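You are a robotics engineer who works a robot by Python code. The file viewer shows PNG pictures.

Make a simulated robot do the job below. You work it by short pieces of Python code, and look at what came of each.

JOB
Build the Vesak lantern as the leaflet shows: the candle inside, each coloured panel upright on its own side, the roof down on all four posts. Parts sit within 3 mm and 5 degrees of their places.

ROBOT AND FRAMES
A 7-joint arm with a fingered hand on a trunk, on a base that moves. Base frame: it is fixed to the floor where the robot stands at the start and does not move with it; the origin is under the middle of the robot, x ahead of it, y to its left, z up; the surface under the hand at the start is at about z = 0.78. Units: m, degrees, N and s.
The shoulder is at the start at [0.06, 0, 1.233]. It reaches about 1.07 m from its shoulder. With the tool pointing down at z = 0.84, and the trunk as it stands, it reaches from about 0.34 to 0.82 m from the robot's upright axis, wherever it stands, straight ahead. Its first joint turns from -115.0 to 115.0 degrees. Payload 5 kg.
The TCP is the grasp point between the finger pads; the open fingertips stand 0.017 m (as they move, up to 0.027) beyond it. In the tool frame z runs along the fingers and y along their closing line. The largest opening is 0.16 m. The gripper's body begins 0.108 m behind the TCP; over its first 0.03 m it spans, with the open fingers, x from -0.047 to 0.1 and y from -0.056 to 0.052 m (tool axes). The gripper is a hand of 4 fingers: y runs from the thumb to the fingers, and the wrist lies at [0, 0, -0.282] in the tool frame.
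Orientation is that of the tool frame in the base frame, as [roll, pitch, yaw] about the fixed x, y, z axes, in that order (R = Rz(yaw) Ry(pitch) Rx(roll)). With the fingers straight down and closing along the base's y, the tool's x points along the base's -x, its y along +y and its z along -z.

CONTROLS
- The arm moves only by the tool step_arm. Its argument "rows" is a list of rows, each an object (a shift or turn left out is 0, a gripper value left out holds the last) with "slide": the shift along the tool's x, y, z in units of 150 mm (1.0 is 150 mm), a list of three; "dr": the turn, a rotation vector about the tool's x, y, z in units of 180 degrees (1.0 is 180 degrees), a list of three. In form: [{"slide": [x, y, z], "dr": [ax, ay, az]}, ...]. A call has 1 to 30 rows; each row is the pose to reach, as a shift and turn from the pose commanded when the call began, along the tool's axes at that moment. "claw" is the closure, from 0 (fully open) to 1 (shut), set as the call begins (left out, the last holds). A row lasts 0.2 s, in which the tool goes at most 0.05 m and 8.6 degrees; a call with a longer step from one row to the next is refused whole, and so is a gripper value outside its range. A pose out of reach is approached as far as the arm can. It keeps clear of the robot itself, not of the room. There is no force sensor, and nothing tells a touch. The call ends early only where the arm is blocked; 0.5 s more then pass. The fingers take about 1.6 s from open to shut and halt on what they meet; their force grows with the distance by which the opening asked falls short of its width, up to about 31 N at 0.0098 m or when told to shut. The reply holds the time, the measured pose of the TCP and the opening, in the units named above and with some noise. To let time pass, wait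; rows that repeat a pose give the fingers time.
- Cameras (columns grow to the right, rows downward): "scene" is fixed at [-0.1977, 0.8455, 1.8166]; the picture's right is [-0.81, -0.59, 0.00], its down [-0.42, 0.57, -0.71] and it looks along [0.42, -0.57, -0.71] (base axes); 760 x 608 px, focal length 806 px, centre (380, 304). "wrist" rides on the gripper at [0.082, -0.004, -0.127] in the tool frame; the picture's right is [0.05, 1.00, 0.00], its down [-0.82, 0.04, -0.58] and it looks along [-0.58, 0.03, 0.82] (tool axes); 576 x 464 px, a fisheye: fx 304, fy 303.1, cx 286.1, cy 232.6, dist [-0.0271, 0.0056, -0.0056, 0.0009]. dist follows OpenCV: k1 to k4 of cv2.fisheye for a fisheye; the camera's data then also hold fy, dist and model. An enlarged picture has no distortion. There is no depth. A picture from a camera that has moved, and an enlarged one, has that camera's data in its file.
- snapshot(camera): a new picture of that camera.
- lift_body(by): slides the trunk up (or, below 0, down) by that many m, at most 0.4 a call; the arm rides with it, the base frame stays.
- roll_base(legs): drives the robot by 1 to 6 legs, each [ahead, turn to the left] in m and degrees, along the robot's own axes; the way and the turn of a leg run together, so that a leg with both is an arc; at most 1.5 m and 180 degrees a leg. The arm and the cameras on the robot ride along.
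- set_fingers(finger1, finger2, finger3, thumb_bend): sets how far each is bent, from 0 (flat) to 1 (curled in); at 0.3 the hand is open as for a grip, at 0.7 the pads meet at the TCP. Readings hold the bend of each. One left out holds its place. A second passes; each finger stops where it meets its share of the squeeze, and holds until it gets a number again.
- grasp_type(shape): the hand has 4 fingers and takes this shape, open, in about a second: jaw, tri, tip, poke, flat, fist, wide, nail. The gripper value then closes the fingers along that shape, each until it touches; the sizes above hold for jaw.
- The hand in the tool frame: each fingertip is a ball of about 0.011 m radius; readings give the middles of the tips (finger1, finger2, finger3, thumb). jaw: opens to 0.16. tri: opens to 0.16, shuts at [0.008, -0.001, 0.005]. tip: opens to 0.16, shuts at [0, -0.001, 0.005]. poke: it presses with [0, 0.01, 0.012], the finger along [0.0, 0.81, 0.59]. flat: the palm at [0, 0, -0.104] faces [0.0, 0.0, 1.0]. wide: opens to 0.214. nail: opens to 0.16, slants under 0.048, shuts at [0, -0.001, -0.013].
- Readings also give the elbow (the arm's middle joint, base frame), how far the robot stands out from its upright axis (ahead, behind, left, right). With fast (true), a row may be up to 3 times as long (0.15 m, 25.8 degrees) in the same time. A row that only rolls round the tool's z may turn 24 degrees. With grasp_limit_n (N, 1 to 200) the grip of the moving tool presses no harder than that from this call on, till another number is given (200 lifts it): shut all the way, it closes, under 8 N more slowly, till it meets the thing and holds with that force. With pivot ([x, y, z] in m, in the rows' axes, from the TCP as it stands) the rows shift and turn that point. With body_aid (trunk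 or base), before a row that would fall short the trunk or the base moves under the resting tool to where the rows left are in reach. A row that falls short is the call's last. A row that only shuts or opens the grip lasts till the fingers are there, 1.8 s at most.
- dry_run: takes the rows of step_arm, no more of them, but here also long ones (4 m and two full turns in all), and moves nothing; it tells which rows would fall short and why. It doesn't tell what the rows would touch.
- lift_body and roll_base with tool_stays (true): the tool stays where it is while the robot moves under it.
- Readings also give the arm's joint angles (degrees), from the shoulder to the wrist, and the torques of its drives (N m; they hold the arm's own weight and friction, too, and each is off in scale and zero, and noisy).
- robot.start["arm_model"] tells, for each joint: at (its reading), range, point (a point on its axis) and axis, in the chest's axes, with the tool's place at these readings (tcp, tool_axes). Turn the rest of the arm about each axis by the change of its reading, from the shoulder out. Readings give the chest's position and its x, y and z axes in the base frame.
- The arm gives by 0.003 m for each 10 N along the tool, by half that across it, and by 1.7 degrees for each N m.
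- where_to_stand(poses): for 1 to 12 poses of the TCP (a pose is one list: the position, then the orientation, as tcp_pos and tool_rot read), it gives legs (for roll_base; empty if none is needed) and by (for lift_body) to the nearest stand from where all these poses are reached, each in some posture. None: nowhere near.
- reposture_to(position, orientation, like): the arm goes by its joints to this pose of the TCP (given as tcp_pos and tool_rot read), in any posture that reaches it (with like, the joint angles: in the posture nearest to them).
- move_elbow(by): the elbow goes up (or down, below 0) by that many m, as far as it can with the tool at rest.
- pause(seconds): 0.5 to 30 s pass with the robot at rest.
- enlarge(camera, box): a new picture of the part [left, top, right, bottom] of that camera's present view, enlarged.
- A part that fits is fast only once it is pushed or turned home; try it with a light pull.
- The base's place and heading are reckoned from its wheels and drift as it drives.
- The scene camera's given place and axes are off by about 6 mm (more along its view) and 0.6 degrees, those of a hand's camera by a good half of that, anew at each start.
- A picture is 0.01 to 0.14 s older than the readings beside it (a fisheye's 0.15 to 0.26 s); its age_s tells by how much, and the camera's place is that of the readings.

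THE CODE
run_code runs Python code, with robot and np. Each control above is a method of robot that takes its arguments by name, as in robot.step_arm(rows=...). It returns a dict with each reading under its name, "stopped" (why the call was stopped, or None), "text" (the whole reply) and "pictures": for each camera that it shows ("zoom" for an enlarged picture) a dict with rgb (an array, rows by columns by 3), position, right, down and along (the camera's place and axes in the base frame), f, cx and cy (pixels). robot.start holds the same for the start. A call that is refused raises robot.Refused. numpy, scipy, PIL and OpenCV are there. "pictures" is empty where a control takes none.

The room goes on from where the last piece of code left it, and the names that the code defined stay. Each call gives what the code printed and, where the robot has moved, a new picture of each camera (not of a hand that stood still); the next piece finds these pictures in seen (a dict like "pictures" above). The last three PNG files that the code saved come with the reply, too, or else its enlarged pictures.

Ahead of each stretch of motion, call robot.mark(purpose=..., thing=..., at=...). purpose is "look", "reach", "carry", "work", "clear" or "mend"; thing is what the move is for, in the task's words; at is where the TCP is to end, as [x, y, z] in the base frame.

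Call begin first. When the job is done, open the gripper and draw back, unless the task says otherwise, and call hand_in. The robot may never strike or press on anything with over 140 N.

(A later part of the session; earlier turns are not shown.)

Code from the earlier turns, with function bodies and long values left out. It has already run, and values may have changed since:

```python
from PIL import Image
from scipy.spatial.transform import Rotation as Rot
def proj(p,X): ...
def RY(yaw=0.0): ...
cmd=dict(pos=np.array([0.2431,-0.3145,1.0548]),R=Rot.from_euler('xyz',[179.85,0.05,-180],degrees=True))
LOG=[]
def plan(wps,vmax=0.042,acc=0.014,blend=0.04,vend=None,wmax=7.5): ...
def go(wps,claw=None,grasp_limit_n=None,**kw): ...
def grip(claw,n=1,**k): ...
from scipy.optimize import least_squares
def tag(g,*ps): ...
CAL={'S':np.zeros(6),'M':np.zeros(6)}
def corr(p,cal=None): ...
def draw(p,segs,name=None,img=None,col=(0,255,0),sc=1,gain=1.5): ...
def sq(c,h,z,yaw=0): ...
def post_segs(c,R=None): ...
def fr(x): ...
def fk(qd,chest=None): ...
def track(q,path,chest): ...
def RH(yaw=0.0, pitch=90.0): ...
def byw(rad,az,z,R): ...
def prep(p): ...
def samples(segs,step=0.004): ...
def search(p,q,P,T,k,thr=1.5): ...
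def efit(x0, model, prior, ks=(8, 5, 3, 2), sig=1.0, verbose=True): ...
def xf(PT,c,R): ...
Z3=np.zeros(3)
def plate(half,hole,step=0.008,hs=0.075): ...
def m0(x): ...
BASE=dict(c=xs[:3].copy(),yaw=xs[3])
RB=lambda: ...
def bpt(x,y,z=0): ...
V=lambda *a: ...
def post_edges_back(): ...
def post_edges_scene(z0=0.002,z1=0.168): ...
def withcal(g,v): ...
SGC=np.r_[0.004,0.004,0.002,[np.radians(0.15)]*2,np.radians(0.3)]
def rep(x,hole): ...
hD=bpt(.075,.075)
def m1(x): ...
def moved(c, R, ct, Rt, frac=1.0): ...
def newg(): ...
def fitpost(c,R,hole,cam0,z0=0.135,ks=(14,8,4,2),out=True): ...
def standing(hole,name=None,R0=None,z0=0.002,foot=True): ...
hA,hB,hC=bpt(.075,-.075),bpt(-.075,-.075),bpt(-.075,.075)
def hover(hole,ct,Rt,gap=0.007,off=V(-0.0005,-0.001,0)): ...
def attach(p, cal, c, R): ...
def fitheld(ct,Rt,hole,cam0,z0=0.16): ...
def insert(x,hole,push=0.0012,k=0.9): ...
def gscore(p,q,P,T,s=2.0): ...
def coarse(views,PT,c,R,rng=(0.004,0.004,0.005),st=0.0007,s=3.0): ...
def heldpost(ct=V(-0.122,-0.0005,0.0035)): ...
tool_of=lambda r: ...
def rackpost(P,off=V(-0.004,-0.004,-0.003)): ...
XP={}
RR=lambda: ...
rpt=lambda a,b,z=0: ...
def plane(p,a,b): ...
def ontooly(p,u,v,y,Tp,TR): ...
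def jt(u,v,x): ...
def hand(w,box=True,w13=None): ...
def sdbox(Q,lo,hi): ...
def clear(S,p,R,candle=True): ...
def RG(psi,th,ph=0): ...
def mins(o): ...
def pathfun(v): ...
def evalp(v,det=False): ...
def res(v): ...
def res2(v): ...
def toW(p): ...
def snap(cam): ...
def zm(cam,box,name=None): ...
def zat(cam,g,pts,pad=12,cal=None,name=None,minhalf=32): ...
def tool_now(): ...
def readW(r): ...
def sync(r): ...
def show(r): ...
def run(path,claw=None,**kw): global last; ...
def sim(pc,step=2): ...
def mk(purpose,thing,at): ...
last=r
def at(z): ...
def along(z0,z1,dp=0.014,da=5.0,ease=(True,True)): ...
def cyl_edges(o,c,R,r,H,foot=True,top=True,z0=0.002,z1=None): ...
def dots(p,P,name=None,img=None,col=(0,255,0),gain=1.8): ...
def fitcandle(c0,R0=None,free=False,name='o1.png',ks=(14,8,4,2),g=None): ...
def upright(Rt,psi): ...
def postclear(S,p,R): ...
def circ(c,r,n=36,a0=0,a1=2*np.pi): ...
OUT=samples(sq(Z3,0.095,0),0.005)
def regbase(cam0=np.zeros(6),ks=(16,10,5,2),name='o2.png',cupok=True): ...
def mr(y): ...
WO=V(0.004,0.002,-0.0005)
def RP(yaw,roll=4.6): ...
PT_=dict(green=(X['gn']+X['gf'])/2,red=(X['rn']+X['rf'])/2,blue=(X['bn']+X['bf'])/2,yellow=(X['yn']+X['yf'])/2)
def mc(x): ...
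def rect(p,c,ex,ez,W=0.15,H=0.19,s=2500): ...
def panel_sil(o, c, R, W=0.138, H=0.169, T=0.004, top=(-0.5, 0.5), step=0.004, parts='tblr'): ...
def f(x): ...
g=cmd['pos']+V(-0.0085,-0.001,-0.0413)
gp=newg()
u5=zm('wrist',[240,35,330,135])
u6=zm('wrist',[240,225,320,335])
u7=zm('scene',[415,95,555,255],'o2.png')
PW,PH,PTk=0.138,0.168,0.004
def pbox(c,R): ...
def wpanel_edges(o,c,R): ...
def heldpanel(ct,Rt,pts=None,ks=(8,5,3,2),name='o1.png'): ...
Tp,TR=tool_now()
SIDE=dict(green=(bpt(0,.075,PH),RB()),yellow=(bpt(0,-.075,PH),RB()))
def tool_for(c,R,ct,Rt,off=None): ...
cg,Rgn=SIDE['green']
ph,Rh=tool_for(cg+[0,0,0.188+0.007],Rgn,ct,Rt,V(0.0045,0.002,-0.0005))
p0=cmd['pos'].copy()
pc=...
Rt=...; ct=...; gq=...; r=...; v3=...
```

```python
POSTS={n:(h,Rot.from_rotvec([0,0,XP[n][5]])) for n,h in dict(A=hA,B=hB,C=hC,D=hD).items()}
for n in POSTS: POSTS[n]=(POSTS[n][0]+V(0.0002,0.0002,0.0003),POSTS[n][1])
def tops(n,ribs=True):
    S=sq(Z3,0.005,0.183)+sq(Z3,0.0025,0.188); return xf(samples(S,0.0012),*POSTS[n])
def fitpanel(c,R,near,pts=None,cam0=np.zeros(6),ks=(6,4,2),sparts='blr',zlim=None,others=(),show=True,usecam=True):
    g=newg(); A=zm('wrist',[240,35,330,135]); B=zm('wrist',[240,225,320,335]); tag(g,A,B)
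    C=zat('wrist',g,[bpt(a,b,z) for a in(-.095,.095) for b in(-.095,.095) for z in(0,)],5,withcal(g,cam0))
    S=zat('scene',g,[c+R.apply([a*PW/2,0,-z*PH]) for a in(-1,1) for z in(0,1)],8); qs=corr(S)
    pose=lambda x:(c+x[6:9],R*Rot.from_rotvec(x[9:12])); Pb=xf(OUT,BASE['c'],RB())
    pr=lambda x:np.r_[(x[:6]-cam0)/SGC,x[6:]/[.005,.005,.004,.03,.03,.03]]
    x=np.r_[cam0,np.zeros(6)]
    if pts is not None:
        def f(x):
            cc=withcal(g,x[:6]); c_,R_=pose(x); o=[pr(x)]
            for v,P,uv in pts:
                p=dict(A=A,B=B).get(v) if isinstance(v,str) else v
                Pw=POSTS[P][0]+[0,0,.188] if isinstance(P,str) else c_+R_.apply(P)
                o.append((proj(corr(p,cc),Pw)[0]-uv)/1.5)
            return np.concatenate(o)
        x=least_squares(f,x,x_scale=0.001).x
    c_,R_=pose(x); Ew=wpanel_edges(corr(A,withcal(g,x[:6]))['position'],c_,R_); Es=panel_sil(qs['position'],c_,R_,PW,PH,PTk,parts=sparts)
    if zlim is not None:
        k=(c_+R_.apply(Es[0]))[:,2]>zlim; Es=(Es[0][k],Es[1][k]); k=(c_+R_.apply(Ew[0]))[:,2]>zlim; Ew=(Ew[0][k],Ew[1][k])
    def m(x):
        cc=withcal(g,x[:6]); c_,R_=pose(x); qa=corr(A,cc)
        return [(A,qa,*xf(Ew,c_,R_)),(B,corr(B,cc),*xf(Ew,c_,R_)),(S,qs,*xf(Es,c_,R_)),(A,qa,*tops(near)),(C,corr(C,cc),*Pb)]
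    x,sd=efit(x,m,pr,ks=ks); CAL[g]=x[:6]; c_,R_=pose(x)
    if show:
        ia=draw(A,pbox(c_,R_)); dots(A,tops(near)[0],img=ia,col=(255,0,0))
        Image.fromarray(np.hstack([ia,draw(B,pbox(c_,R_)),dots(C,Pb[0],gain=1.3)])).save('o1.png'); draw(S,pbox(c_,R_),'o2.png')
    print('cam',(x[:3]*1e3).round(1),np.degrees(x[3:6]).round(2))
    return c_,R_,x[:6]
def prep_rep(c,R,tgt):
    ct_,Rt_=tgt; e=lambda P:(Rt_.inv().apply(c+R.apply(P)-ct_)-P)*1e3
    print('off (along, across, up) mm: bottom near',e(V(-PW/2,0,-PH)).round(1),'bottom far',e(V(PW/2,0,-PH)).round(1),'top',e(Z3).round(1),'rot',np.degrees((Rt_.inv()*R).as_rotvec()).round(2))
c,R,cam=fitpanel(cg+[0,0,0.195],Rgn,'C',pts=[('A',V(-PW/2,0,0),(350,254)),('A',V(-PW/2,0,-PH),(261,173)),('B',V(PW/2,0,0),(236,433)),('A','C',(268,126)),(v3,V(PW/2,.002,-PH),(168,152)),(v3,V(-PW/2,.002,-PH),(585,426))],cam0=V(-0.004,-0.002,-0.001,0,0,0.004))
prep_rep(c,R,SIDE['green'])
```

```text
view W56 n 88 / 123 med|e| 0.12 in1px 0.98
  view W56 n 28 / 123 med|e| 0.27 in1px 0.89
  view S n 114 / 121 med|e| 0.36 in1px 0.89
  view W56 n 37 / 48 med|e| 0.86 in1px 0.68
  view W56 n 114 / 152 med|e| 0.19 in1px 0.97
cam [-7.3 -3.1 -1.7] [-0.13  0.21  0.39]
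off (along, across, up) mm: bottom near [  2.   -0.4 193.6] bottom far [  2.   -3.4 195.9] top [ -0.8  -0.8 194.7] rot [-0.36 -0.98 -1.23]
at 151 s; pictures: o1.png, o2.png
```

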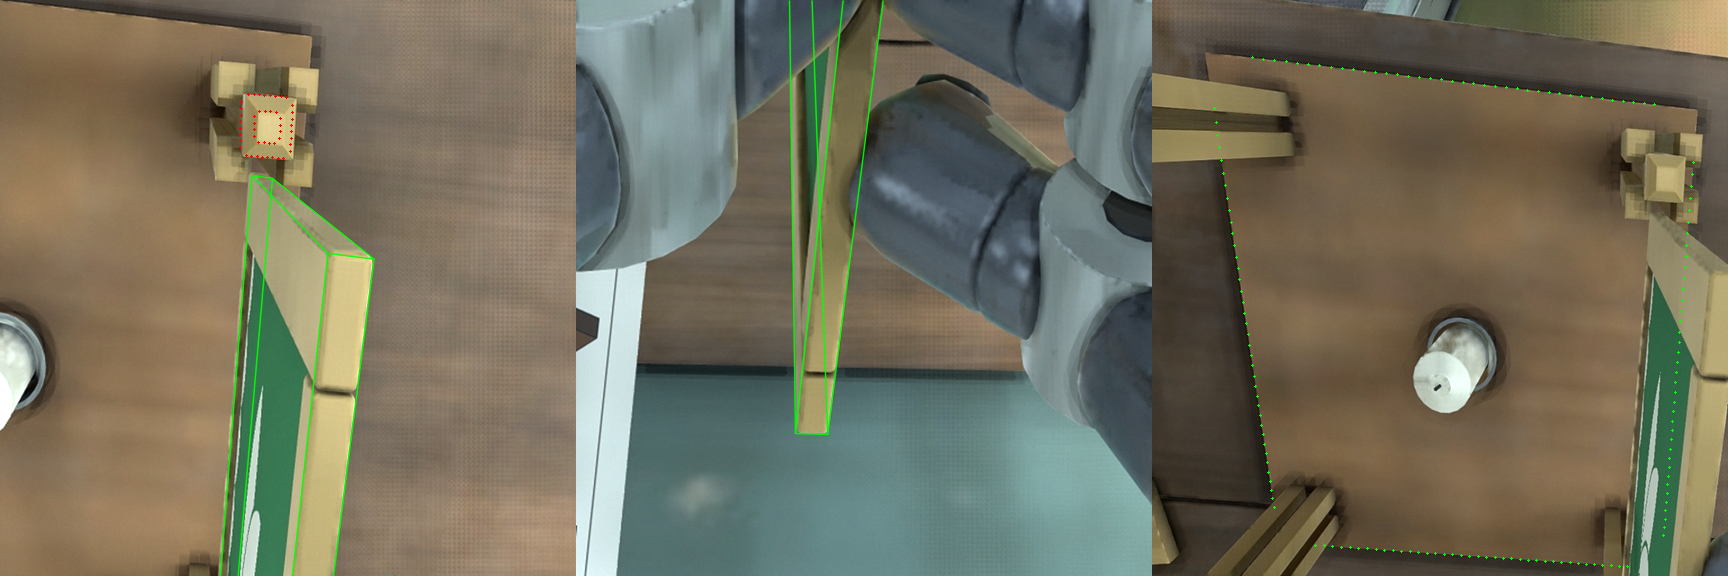

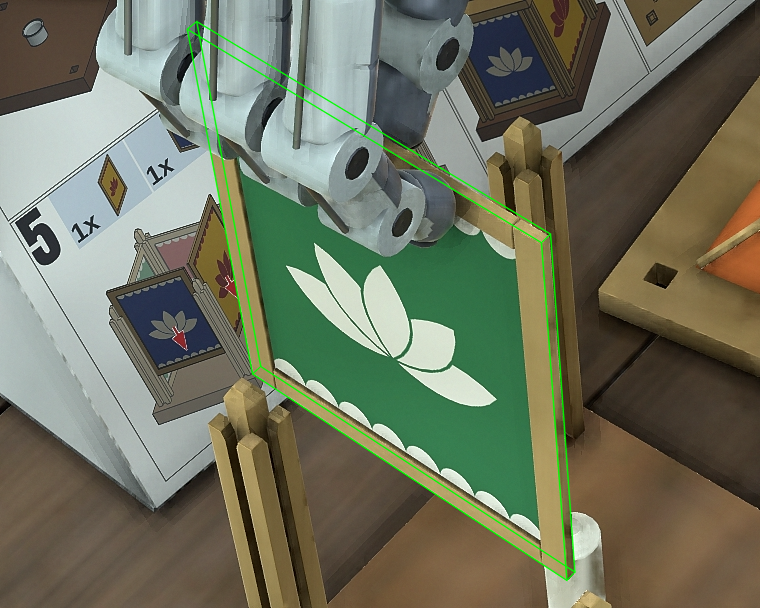

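```python
def lower(c,R,tgt,dz_to,first=0.002,step=0.008):
    p,Rn=moved(c,R,tgt[0]+[0,0,c[2]-tgt[0][2]-first],tgt[1]); d=(c[2]-tgt[0][2]-first)-dz_to
    n=max(1,int(np.ceil(d/step)))
    return [(p,Rn)]+[(p-[0,0,d*(i+1)/n],Rn) for i in range(n)]
Tp0,TR0=tool_now()
r=run(lower(c,R,SIDE['green'],0.174,step=0.007)); print(r['fingertips'],r['joint torques'])
c,R,cam=fitpanel(cg+[0,0,0.174],Rgn,'C',cam0=cam,ks=(12,8,4,2)); prep_rep(c,R,SIDE['green'])
v3=zat('scene',gq,[hC+[0,0,0.16],hD+[0,0,0.16],hD+[0,0,0.2]],14,name='o3.png')
```

```text
t 152.2 tcpW [0.2641 0.4346 1.1444] -cmd mm [-0.1  0.8  1.6] deg [ 0.16 -0.02  0.04] w 0.001 q [-10.6, 22.1, 58.1, 109.0, -37.3, 66.3, -36.2]
[[0.0303, 0.0107, 0.0061], [-0.0002, 0.0077, 0.0061], [-0.0299, 0.0062, 0.0061], [0.0002, -0.0141, 0.0042]] [0.45, -12.06, 6.01, -12.15, 0.09, -0.16, 0.02]
  view W57 n 58 / 123 med|e| 0.13 in1px 0.98
  view W57 n 28 / 123 med|e| 0.37 in1px 0.89
  view S n 106 / 121 med|e| 0.42 in1px 0.93
  view W57 n 42 / 48 med|e| 0.57 in1px 0.88
  view W57 n 121 / 152 med|e| 0.55 in1px 0.75
cam [-7.3 -5.4 -3.7] [ 0.12 -0.08  0.08]
off (along, across, up) mm: bottom near [  1.5  -1.8 170.9] bottom far [  1.5  -0.8 170.9] top [  1.5  -1.5 170.9] rot [ 0.05 -0.    0.41]
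at 152 s; pictures: scene, wrist, o1.png, o2.png, o3.png
```

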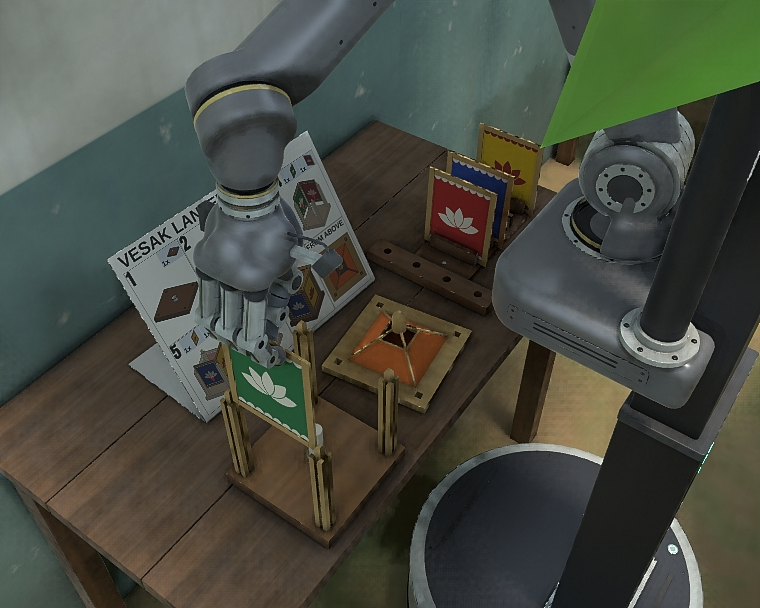

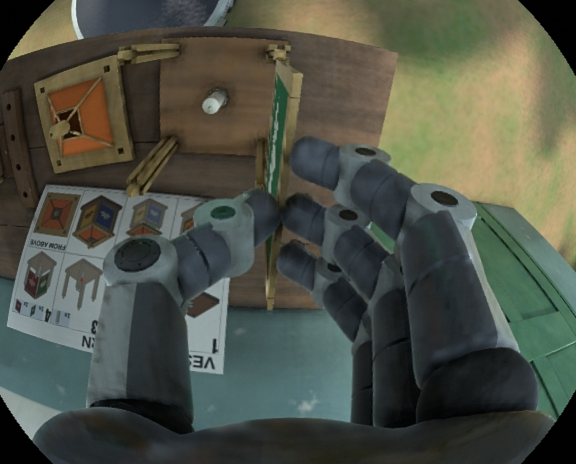

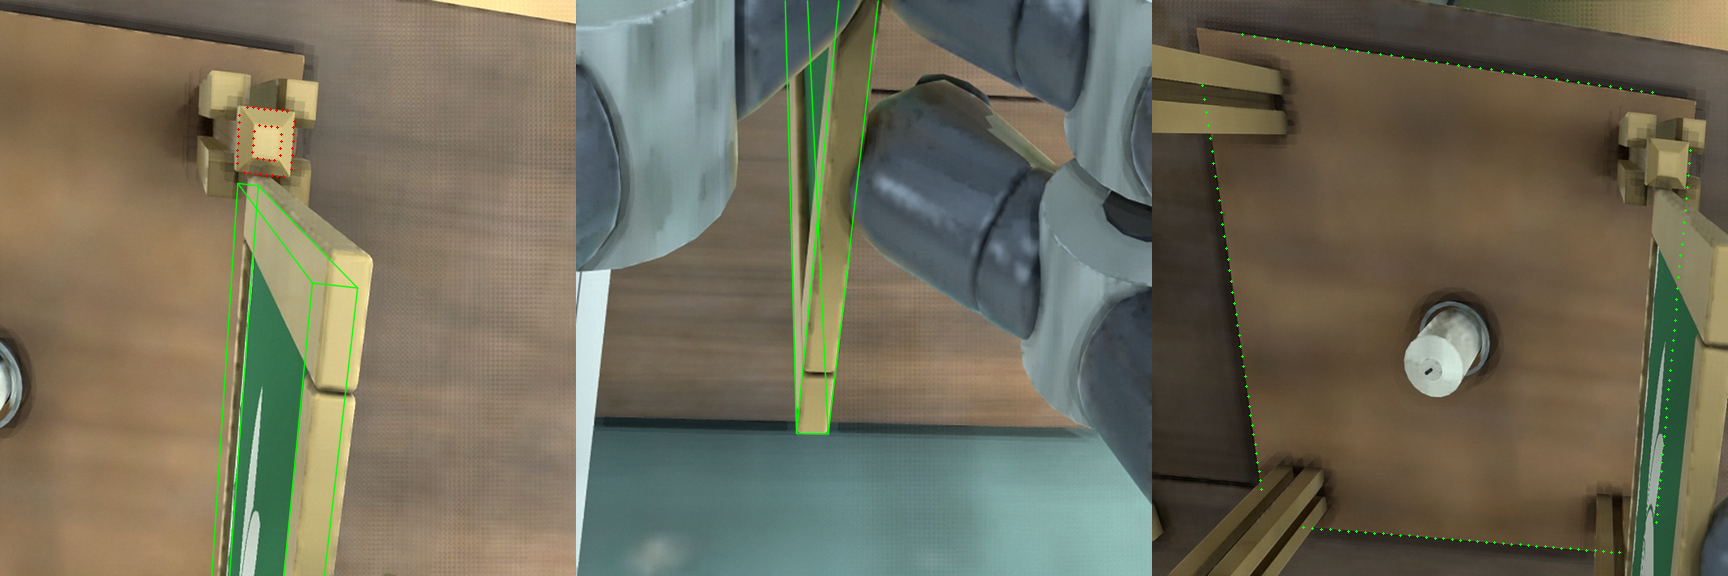

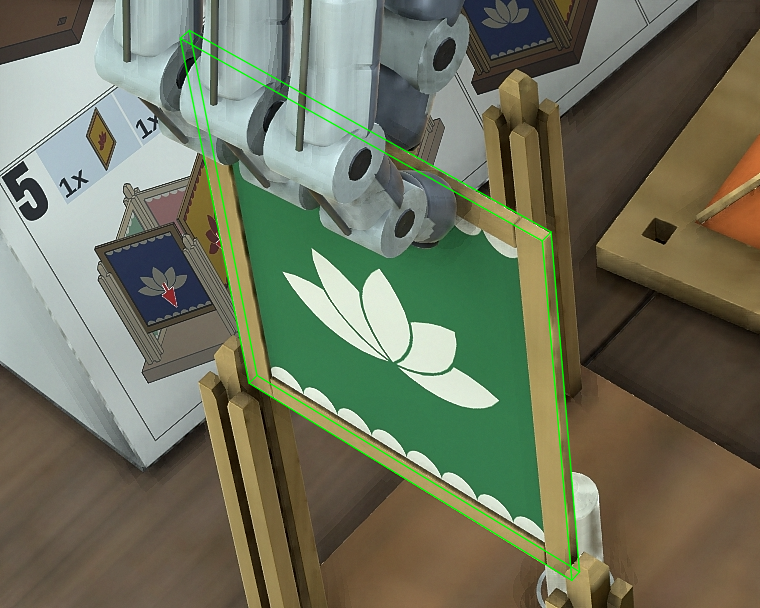

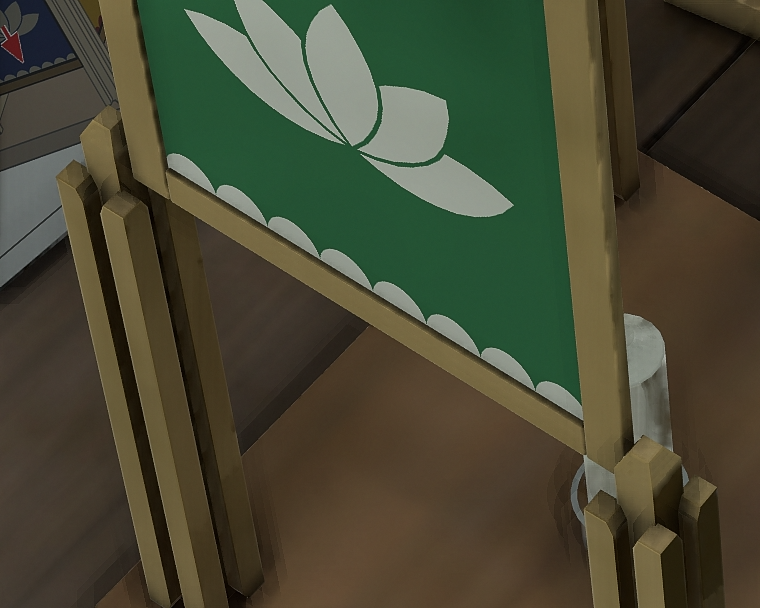

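```python
c,R,cam=fitpanel(cg+[0,0,0.174],Rgn,'C',pts=[('A',V(-PW/2,0,0),(350,254)),('A',V(-PW/2,0,-PH),(261,175)),('B',V(PW/2,0,0),(236,433)),('A','C',(266,143)),(v3,V(PW/2,.002,-PH),(133,175))],cam0=V(-0.007,-0.003,-0.002,0,0.003,0.005),ks=(4,3,2)); prep_rep(c,R,SIDE['green'])
```

```text
view W58 n 95 / 123 med|e| 0.19 in1px 0.92
  view W58 n 28 / 123 med|e| 0.23 in1px 1.0
  view S n 106 / 121 med|e| 0.16 in1px 0.96
  view W58 n 48 / 48 med|e| 0.46 in1px 0.65
  view W58 n 123 / 152 med|e| 0.21 in1px 0.93
cam [-6.2 -4.4 -2.3] [-0.02  0.11  0.34]
off (along, across, up) mm: bottom near [ -0.3   0.2 173.9] bottom far [ -0.3   0.6 173.9] top [ -0.3  -0.1 173.9] rot [ 0.19 -0.01  0.16]
at 152 s; pictures: o1.png, o2.png
```

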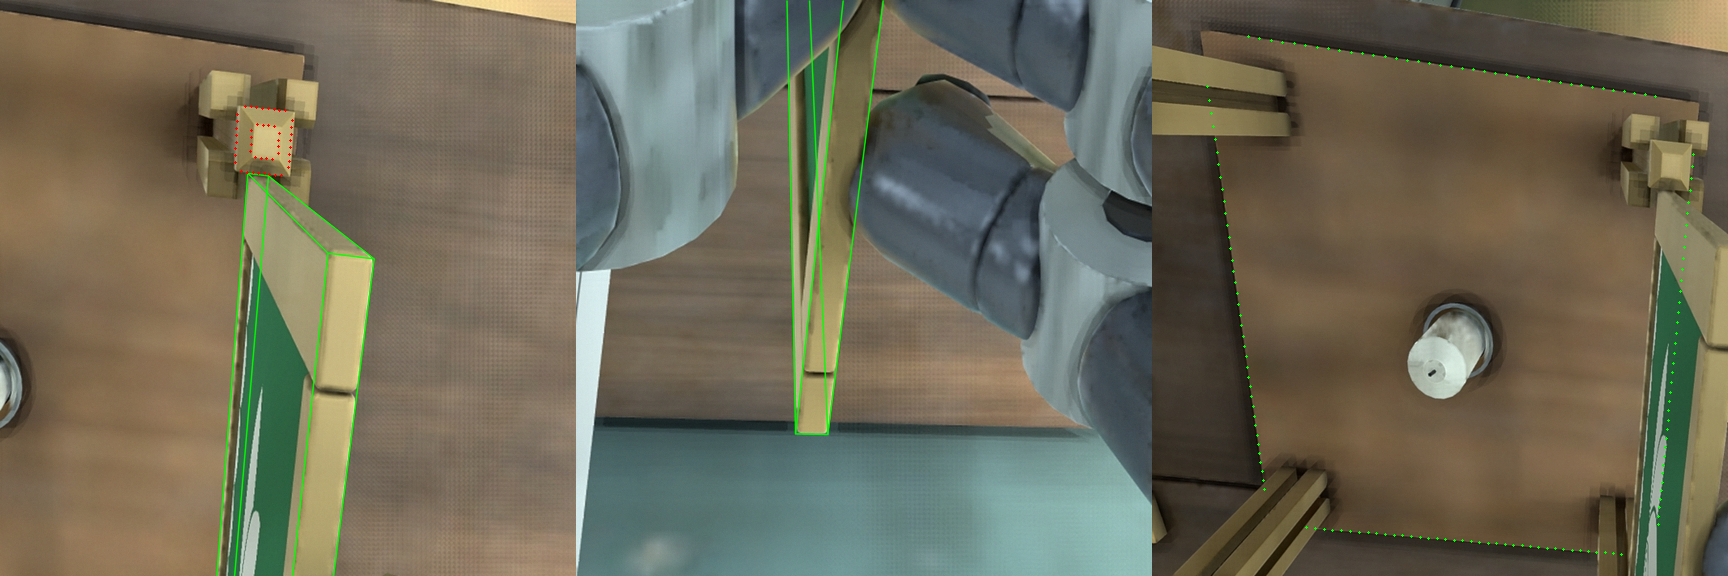

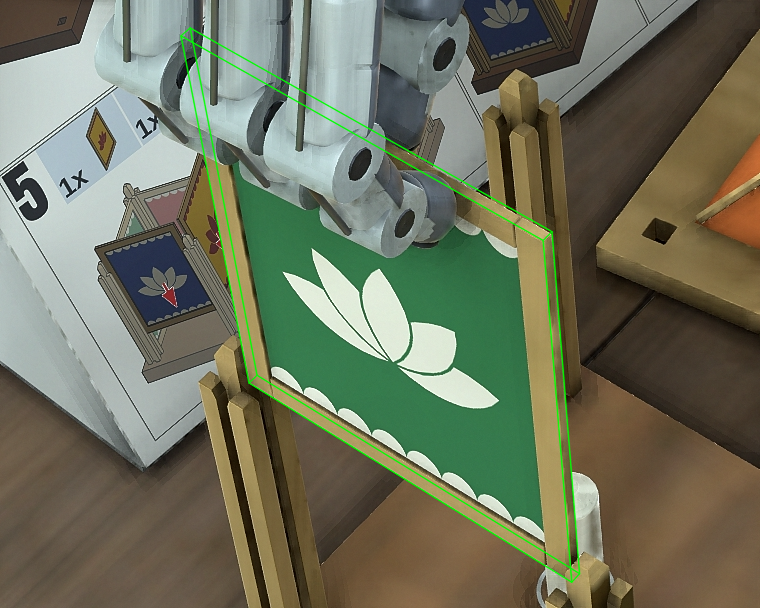

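```python
print(c,R.as_euler('xyz',degrees=True),cam)
print(cmd)
print(SIDE, PH)
```

```text
[0.2581 0.4281 1.1436] [ 0.1938 -0.0068  0.9258] [-0.0062 -0.0044 -0.0023 -0.0003  0.002   0.006 ]
{'pos': array([0.2642, 0.4339, 1.1428]), 'R': Rotation.from_matrix(array([[-0.9978, -0.0636, -0.016 ],
                            [-0.0647,  0.9948,  0.0782],
                            [ 0.0109,  0.0791, -0.9968]]))}
{'green': (array([0.2584, 0.4283, 0.9697]), Rotation.from_matrix(array([[ 0.9999, -0.0134,  0.    ],
                            [ 0.0134,  0.9999,  0.    ],
                            [ 0.    ,  0.    ,  1.    ]]))), 'yellow': (array([0.2604, 0.2783, 0.9697]), Rotation.from_matrix(array([[ 0.9999, -0.0134,  0.    ],
                            [ 0.0134,  0.9999,  0.    ],
                            [ 0.    ,  0.    ,  1.    ]])))} 0.168
at 152 s; pictures: none, as the robot has not moved
```

```python
prep_rep(c,R,SIDE['green'])
pc=lower(c,R,SIDE['green'],0.150,first=0.002,step=0.005)
for p,r_ in pc: print(p)
c_before=c.copy(); cmd0=cmd['pos'].copy()
run(pc)
c=SIDE['green'][0]+[0,0,0.150]; R=SIDE['green'][1]
c,R,cam=fitpanel(c,R,'C',cam0=cam,ks=(4,3,2),sparts='lr',zlim=0.99)
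prep_rep(c,R,SIDE['green'])
```

```text
off (along, across, up) mm: bottom near [ -0.3   0.2 173.9] bottom far [ -0.3   0.6 173.9] top [ -0.3  -0.1 173.9] rot [ 0.19 -0.01  0.16]
[0.2645 0.434  1.1408]
[0.2645 0.434  1.1364]
[0.2645 0.434  1.132 ]
[0.2645 0.434  1.1276]
[0.2645 0.434  1.1232]
[0.2645 0.434  1.1188]
t 153.7 tcpW [0.2641 0.4347 1.1208] -cmd mm [-0.5  0.7  2. ] deg [ 0.36 -0.02  0.19] w 0.0009 q [-12.2, 24.1, 56.5, 110.5, -38.4, 62.8, -33.4]
  view W59 n 30 / 92 med|e| 0.4 in1px 0.77
  view W59 n 19 / 92 med|e| 0.2 in1px 0.95
  view S n 60 / 64 med|e| 0.19 in1px 0.92
  view W59 n 31 / 48 med|e| 0.23 in1px 0.84
  view W59 n 113 / 152 med|e| 0.16 in1px 0.94
cam [-4.3 -5.1 -0.6] [0.14 0.49 0.42]
off (along, across, up) mm: bottom near [ -0.3   0.3 151.6] bottom far [ -0.3   0.7 151.2] top [  0.3  -0.4 151.4] rot [0.31 0.19 0.14]
at 154 s; pictures: scene, wrist, o1.png, o2.png
```

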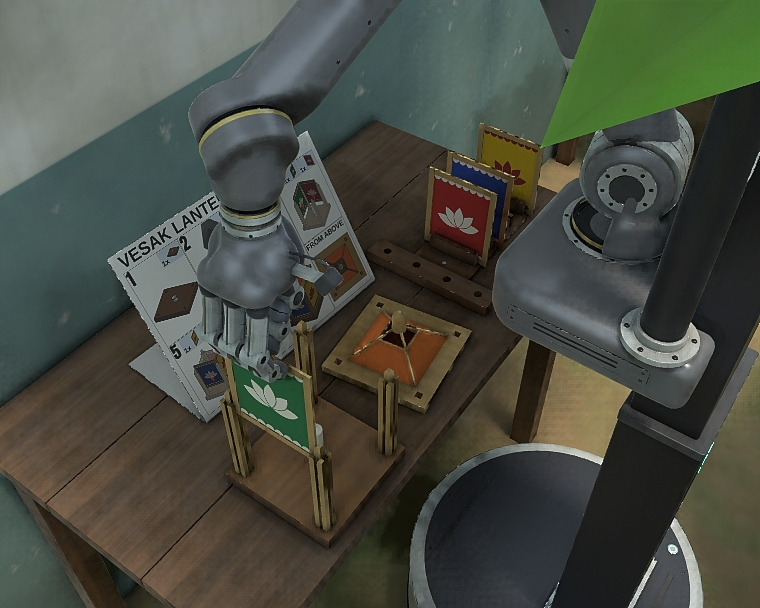

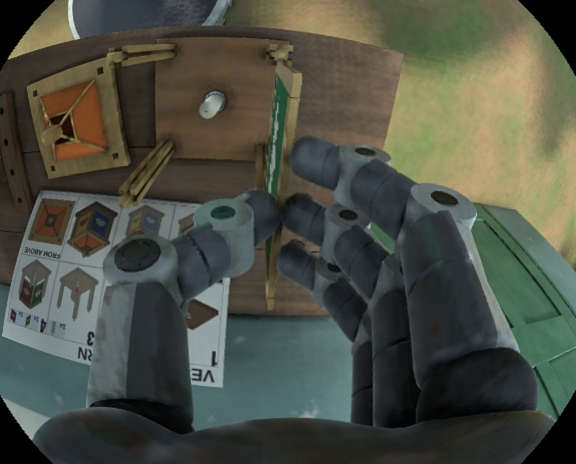

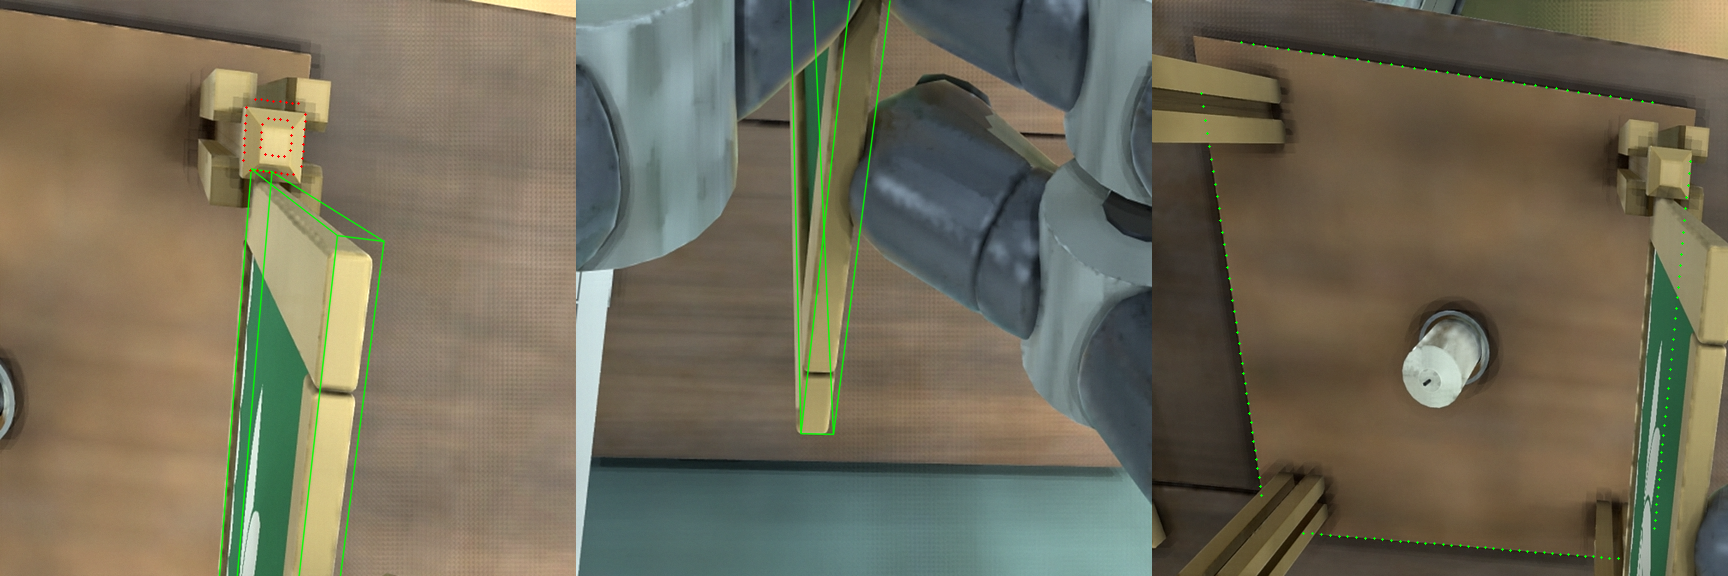

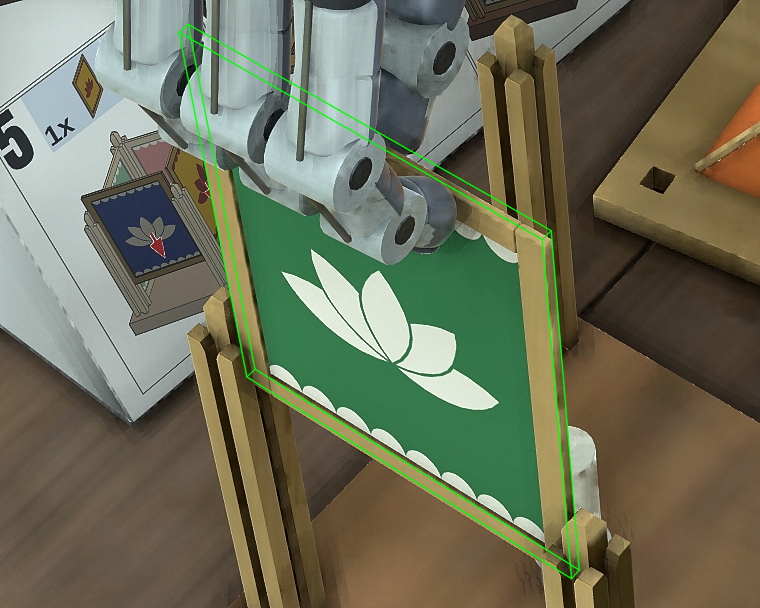

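```python
z1=zat('scene',None,[hC+[0,0,0.12],hC+[0,0,0.2]],5); z2=zat('scene',None,[hD+[0,0,0.12],hD+[0,0,0.2]],5)
def up(p,g=1.7): return np.clip(p['rgb'].astype(float)*g,0,255).astype(np.uint8)
print(z1['rgb'].shape,z2['rgb'].shape)
h=min(z1['rgb'].shape[0],z2['rgb'].shape[0])
Image.fromarray(np.hstack([up(z2)[:h],up(z1)[:h]])).save('o1.png')
Tp,TR=tool_now(); print(Tp-cmd['pos'])
for p,R_,r in LOG[-6:]: print(p, readW(r)[0]-p, np.round(r['joint torques'],1) if 'joint torques' in r else list(r.keys()))
```

```text
(608, 760, 3) (608, 760, 3)
[0.0013 0.0003 0.0016]
[ 0.3446 -0.2998  0.9558] [-0.0007  0.0006  0.0014] [ -0.1 -17.2   0.7  -9.3  -0.   -0.    0.1]
[ 0.3446 -0.2998  0.9558] [-0.0007  0.0008  0.0016] [  0.7 -16.8   1.   -9.    0.    0.    0.1]
[ 0.3446 -0.2998  1.0058] [0.0001 0.     0.0036] [ -0.  -15.6   0.5 -10.8  -0.1   0.1   0. ]
[0.2635 0.4329 1.1636] [0.0001 0.0005 0.0015] [  0.5 -11.6   5.1 -12.6   0.   -0.2   0.1]
[0.2642 0.4339 1.1428] [-0.0001  0.0008  0.0016] [  0.4 -12.1   6.  -12.2   0.1  -0.2   0. ]
[0.2645 0.434  1.1188] [-0.0005  0.0007  0.002 ] [  0.2 -13.    6.3 -12.    0.   -0.2   0. ]
at 154 s; pictures: o1.png
```

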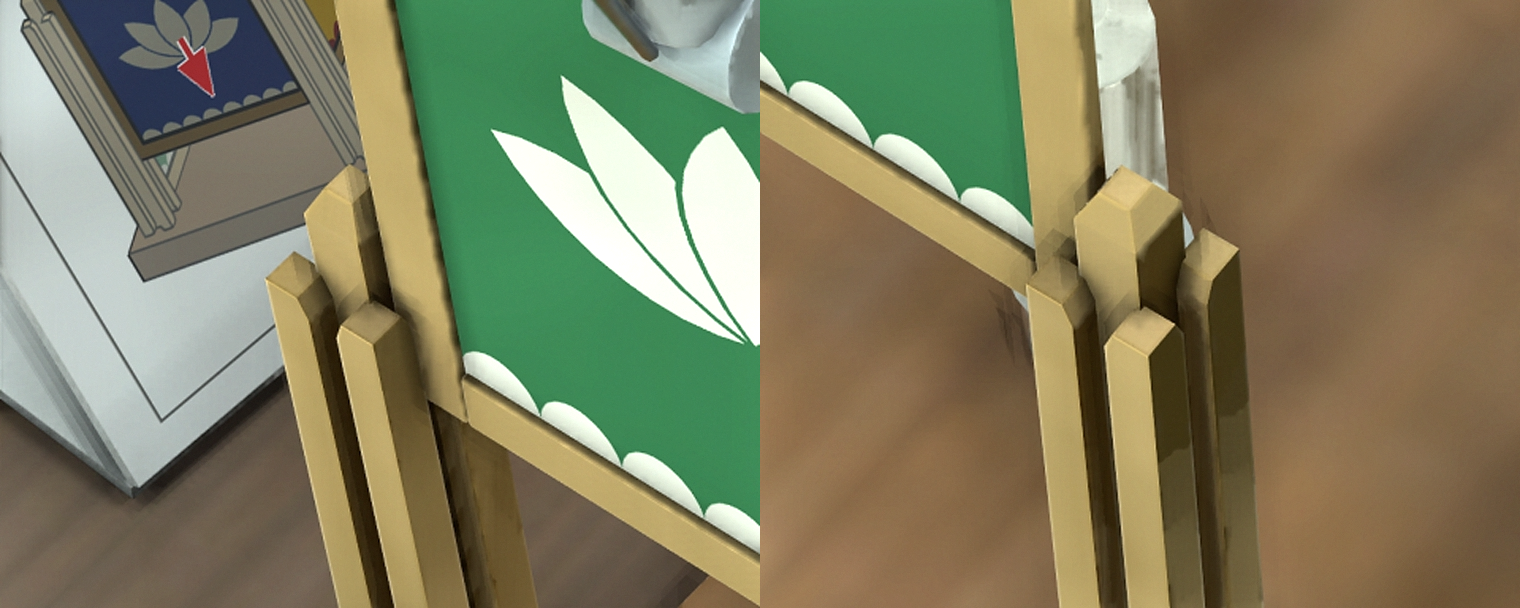

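```python
p=cmd['pos']+[0,0,-0.1505]
pc=plan([(p,cmd['R'])],vmax=0.02,acc=0.006,vend=(0.004,0.005))
print([round(q[0][2],4) for q in pc])
run(pc)
c=SIDE['green'][0].copy(); R=SIDE['green'][1]
S=zat('scene',None,[c+R.apply([a*PW/2,0,-z*PH]) for a in(-1,1) for z in(0,1)],8); draw(S,pbox(c,R),'o2.png')
A=zm('wrist',[240,35,330,135]); B=zm('wrist',[240,225,320,335]); Image.fromarray(np.hstack([up(A,1.4),up(B,1.4)])).save('o1.png')
print(last['joint torques'])
```

```text
[np.float64(1.1158), np.float64(1.1072), np.float64(1.0931), np.float64(1.0745), np.float64(1.0554), np.float64(1.0362), np.float64(1.0171), np.float64(0.9984), np.float64(0.9841), np.float64(0.9753), np.float64(0.9711), np.float64(0.9683)]
t 156.4 tcpW [0.2647 0.435  0.9719] -cmd mm [0.1 1.  3.6] deg [0.25 0.07 0.19] w 0.001 q [-23.6, 37.5, 42.9, 115.6, -48.2, 43.6, -16.4]
[-0.05, -15.26, 5.69, -8.92, -0.07, -0.06, 0.13]
at 156 s; pictures: scene, wrist, o2.png, o1.png
```

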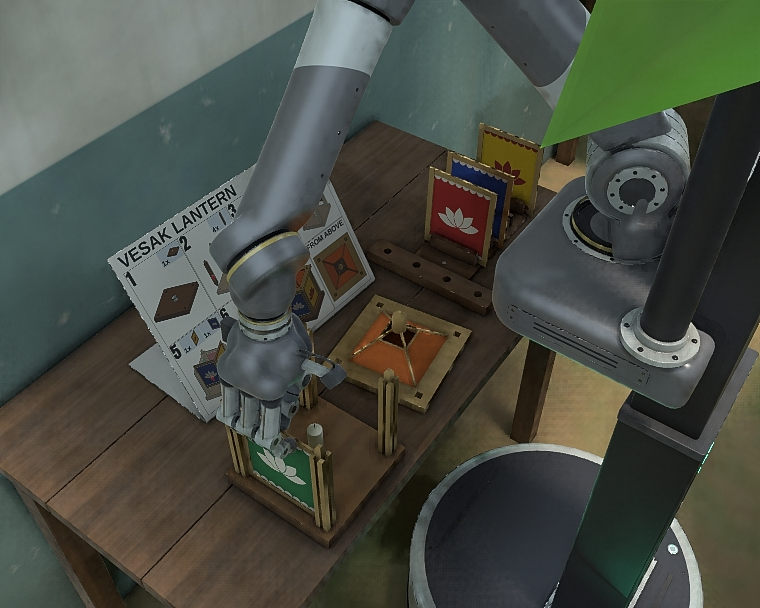

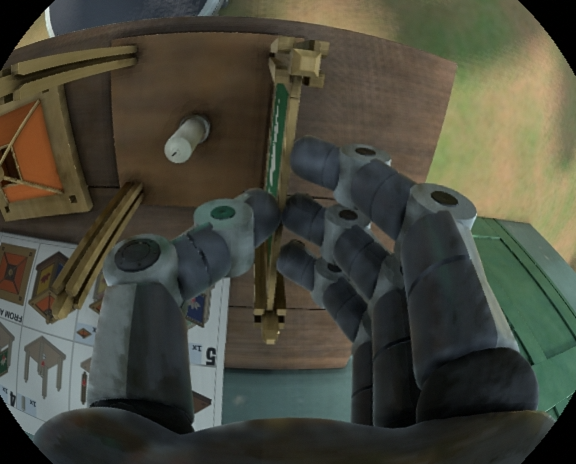

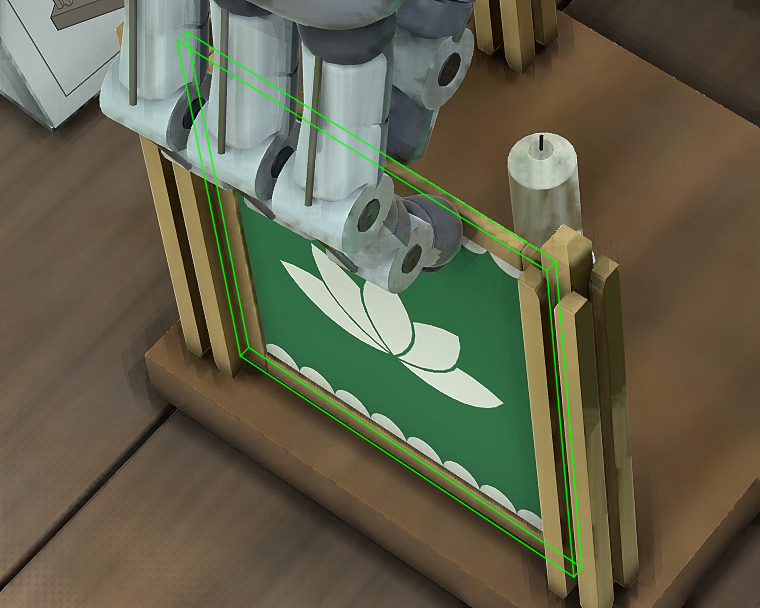

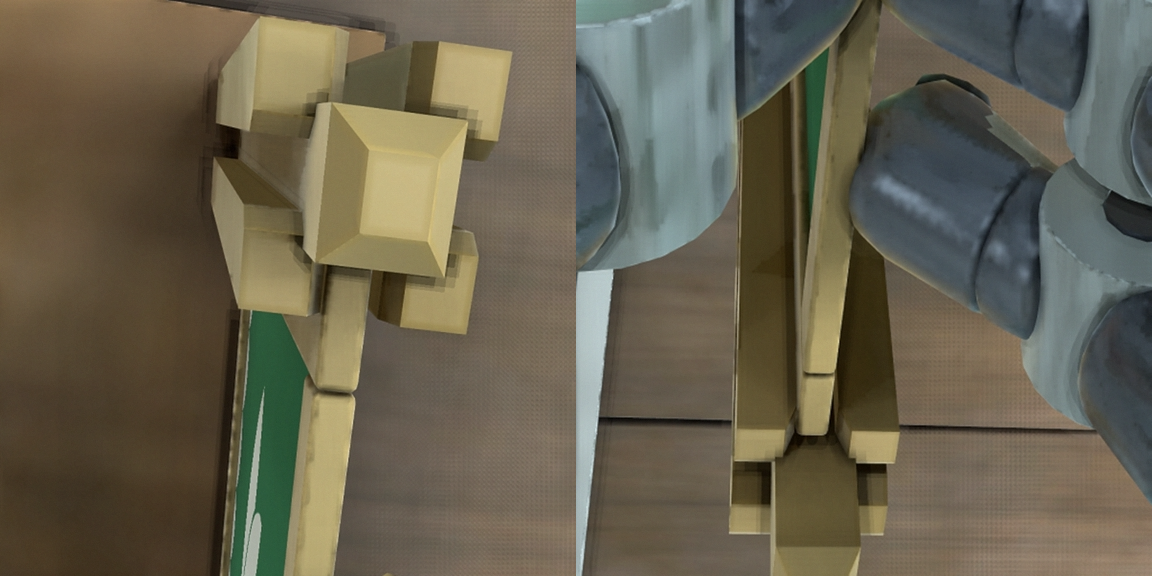

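```python
run([(cmd['pos']+[0,0,-0.002],cmd['R'])])
S=zat('scene',None,[c+R.apply([a*PW/2,0,-z*PH]) for a in(-1,1) for z in(0,1)],8); draw(S,pbox(c,R),'o2.png')
print(PT_)
gR=PT_['red']+V(-0.0045,0.001,-0.0018)
mk('clear','green panel',cmd['pos']+[0,0,0.07])
grip(0.8)
wp=[(V(cmd['pos'][0],cmd['pos'][1],1.065),cmd['R']),(V(0.34,0.10,1.075),RP(0.6)),(V(gR[0],gR[1],1.05),RP(0.6)),(gR,RP(0.6))]
pc=plan(wp,vend=(0.008,0.015)); sim(pc,3)
```

```text
t 156.8 tcpW [0.2648 0.435  0.9715] -cmd mm [0.2 1.  5.2] deg [ 0.26 -0.03  0.19] w 0.0011 q [-23.6, 37.6, 42.9, 115.6, -48.2, 43.4, -16.3]
{'green': array([ 0.3491, -0.3008,  0.9576]), 'red': array([ 0.3479, -0.1776,  0.9583]), 'blue': array([ 0.3487, -0.2389,  0.9582]), 'yellow': array([ 0.3499, -0.3525,  0.959 ])}
t 158.0 tcpW [0.2643 0.4326 0.9683] -cmd mm [-0.3 -1.4  2. ] deg [ 0.06 -0.04  0.2 ] w 0.0318 q [-23.8, 37.8, 42.6, 115.8, -48.4, 43.1, -16.0]
[0.265 0.434 0.974] [-23.  37.  43. 115. -48.  44. -17.] 0.0002 elbow [0.24 0.12 1.52] wrist [0.27 0.41 1.25]
[0.269 0.413 1.063] [-13.  27.  53. 116. -40.  54. -29.] 0.0 elbow [0.2  0.07 1.57] wrist [0.27 0.39 1.34]
[0.297 0.291 1.069] [ 12.  15.  61. 129. -27.  49. -47.] 0.0 elbow [0.14 0.01 1.6 ] wrist [0.3  0.27 1.35]
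[0.325 0.169 1.073] [ 40.   3.  67. 136. -10.  47. -79.] 0.0 elbow [0.07 0.01 1.62] wrist [0.33 0.15 1.35]
[0.341 0.045 1.07 ] [  54.   -1.   58.  139.   -4.   48. -106.] 0.0001 elbow [0.05 0.01 1.62] wrist [0.34 0.02 1.35]
[ 0.342 -0.08   1.059] [  64.    5.   48.  137.  -11.   48. -121.] 0.0 elbow [ 0.07 -0.04  1.62] wrist [ 0.34 -0.1   1.34]
[ 0.343 -0.177  1.01 ] [  67.   18.   39.  132.  -23.   43. -121.] 0.0 elbow [ 0.1  -0.13  1.59] wrist [ 0.34 -0.2   1.29]
[ 0.343 -0.177  0.962] [  62.   25.   34.  133.  -28.   35. -113.] 0.0001 elbow [ 0.12 -0.16  1.57] wrist [ 0.34 -0.2   1.24]
[ 0.343 -0.177  0.956] [  61.   26.   33.  133.  -29.   34. -112.] 0.0001 elbow [ 0.13 -0.16  1.57] wrist [ 0.34 -0.2   1.24]
23 every row is in reach
at 158 s; pictures: scene, wrist, o2.png
```

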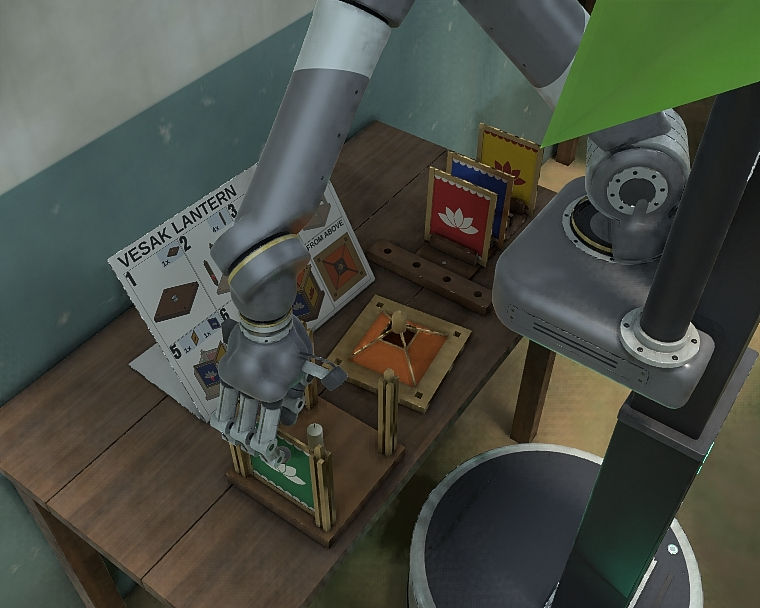

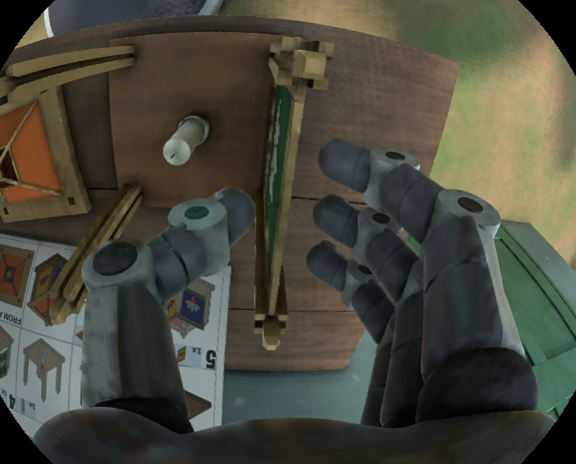

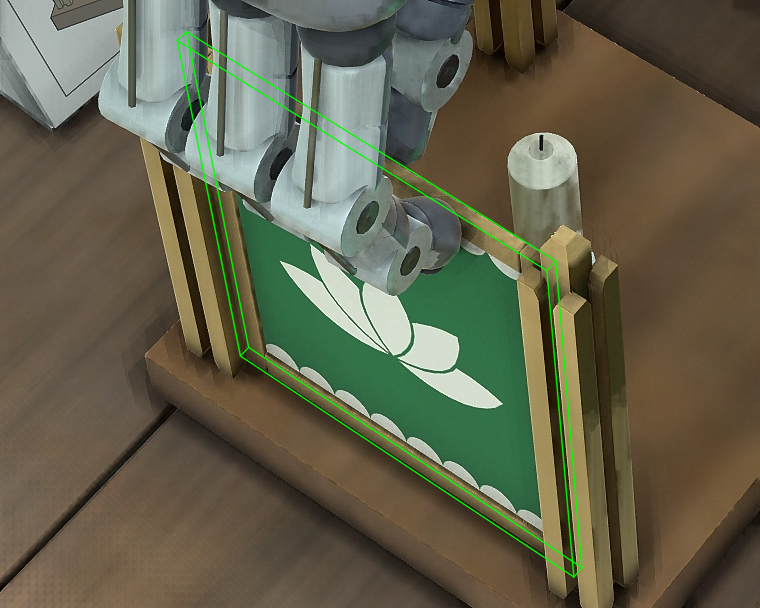

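```python
mk('reach','red panel',gR)
run(pc,claw=0.82)
cR=PT_['red']; Rr=Rot.from_euler('z',0.6,degrees=True)
g=newg(); A=zm('wrist',[240,35,330,135]); B=zm('wrist',[240,225,320,335]); tag(g,A,B)
Image.fromarray(np.hstack([draw(A,pbox(cR,Rr),gain=1.3),draw(B,pbox(cR,Rr),gain=1.3)])).save('o1.png')
Tp,TR=tool_now(); print(TR.inv().apply(cR-Tp))
```

```text
t 163.1 tcpW [ 0.3433 -0.1765  0.9587] -cmd mm [-0.1  0.1  2.2] deg [-0.2   0.2   0.15] w 0.0293 q [59.6, 25.7, 31.9, 132.7, -28.7, 33.8, -112.4]
[-0.0034 -0.001   0.0002]
at 163 s; pictures: scene, wrist, o1.png
```

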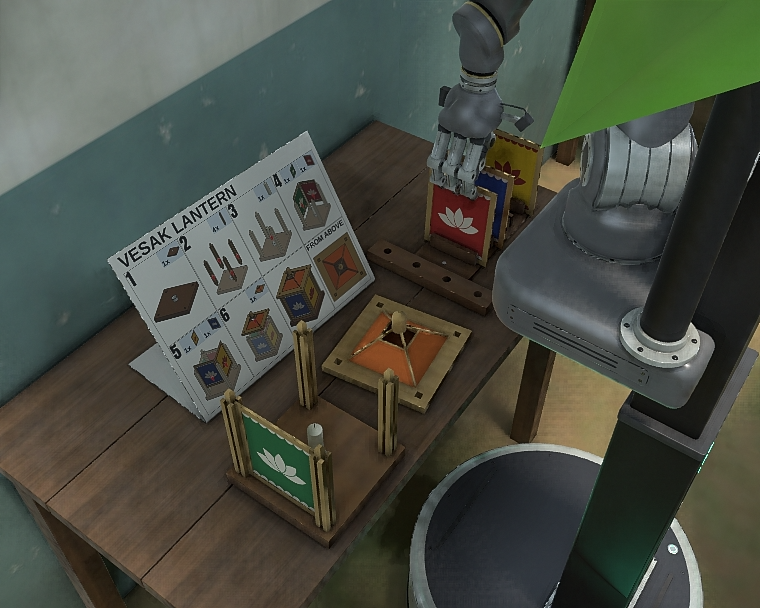

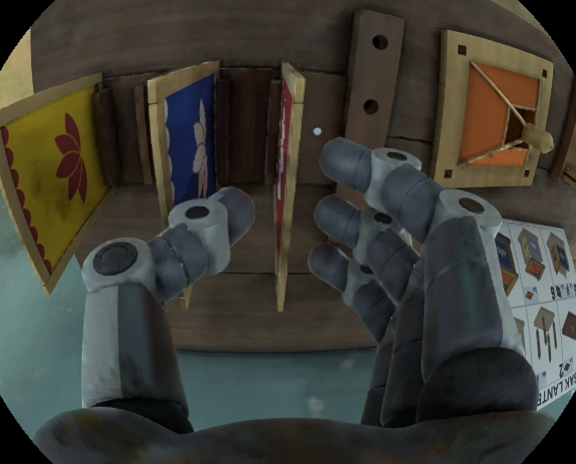

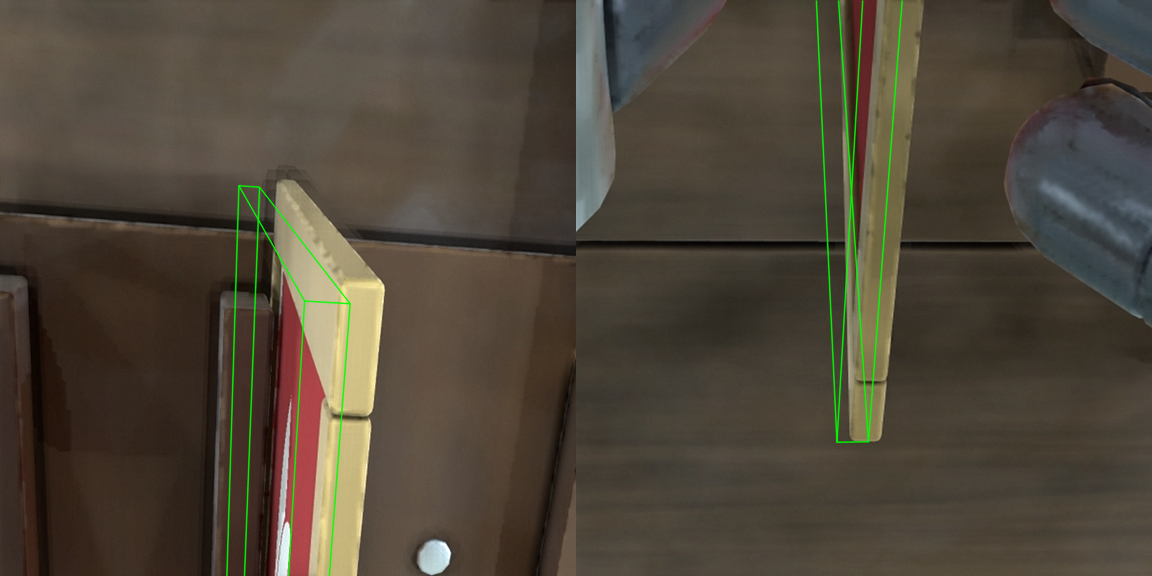

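```python
ct,Rt=heldpanel(V(0,0,0),RP(0).inv(),pts=((365,281),(287,180),(289,441)),ks=(4,3,2))
Tp,TR=tool_now(); print(Tp+TR.apply(ct),(TR*Rt).as_euler('xyz',degrees=True))
print('green in-hand was about [0,-0.002,-0.0015]')
```

```text
view W61 n 94 / 123 med|e| 0.12 in1px 0.94
  view W61 n 28 / 123 med|e| 0.13 in1px 0.96
panel top in tool [-0.0017  0.0013 -0.0008] rot vs tool [-3.   -0.26 -0.68] sd [0.  0.  0.1 0.4 0.5 0.3]
[ 0.3463 -0.1754  0.9594] [ 1.4642 -0.1121  0.0317]
green in-hand was about [0,-0.002,-0.0015]
at 163 s; pictures: o1.png
```

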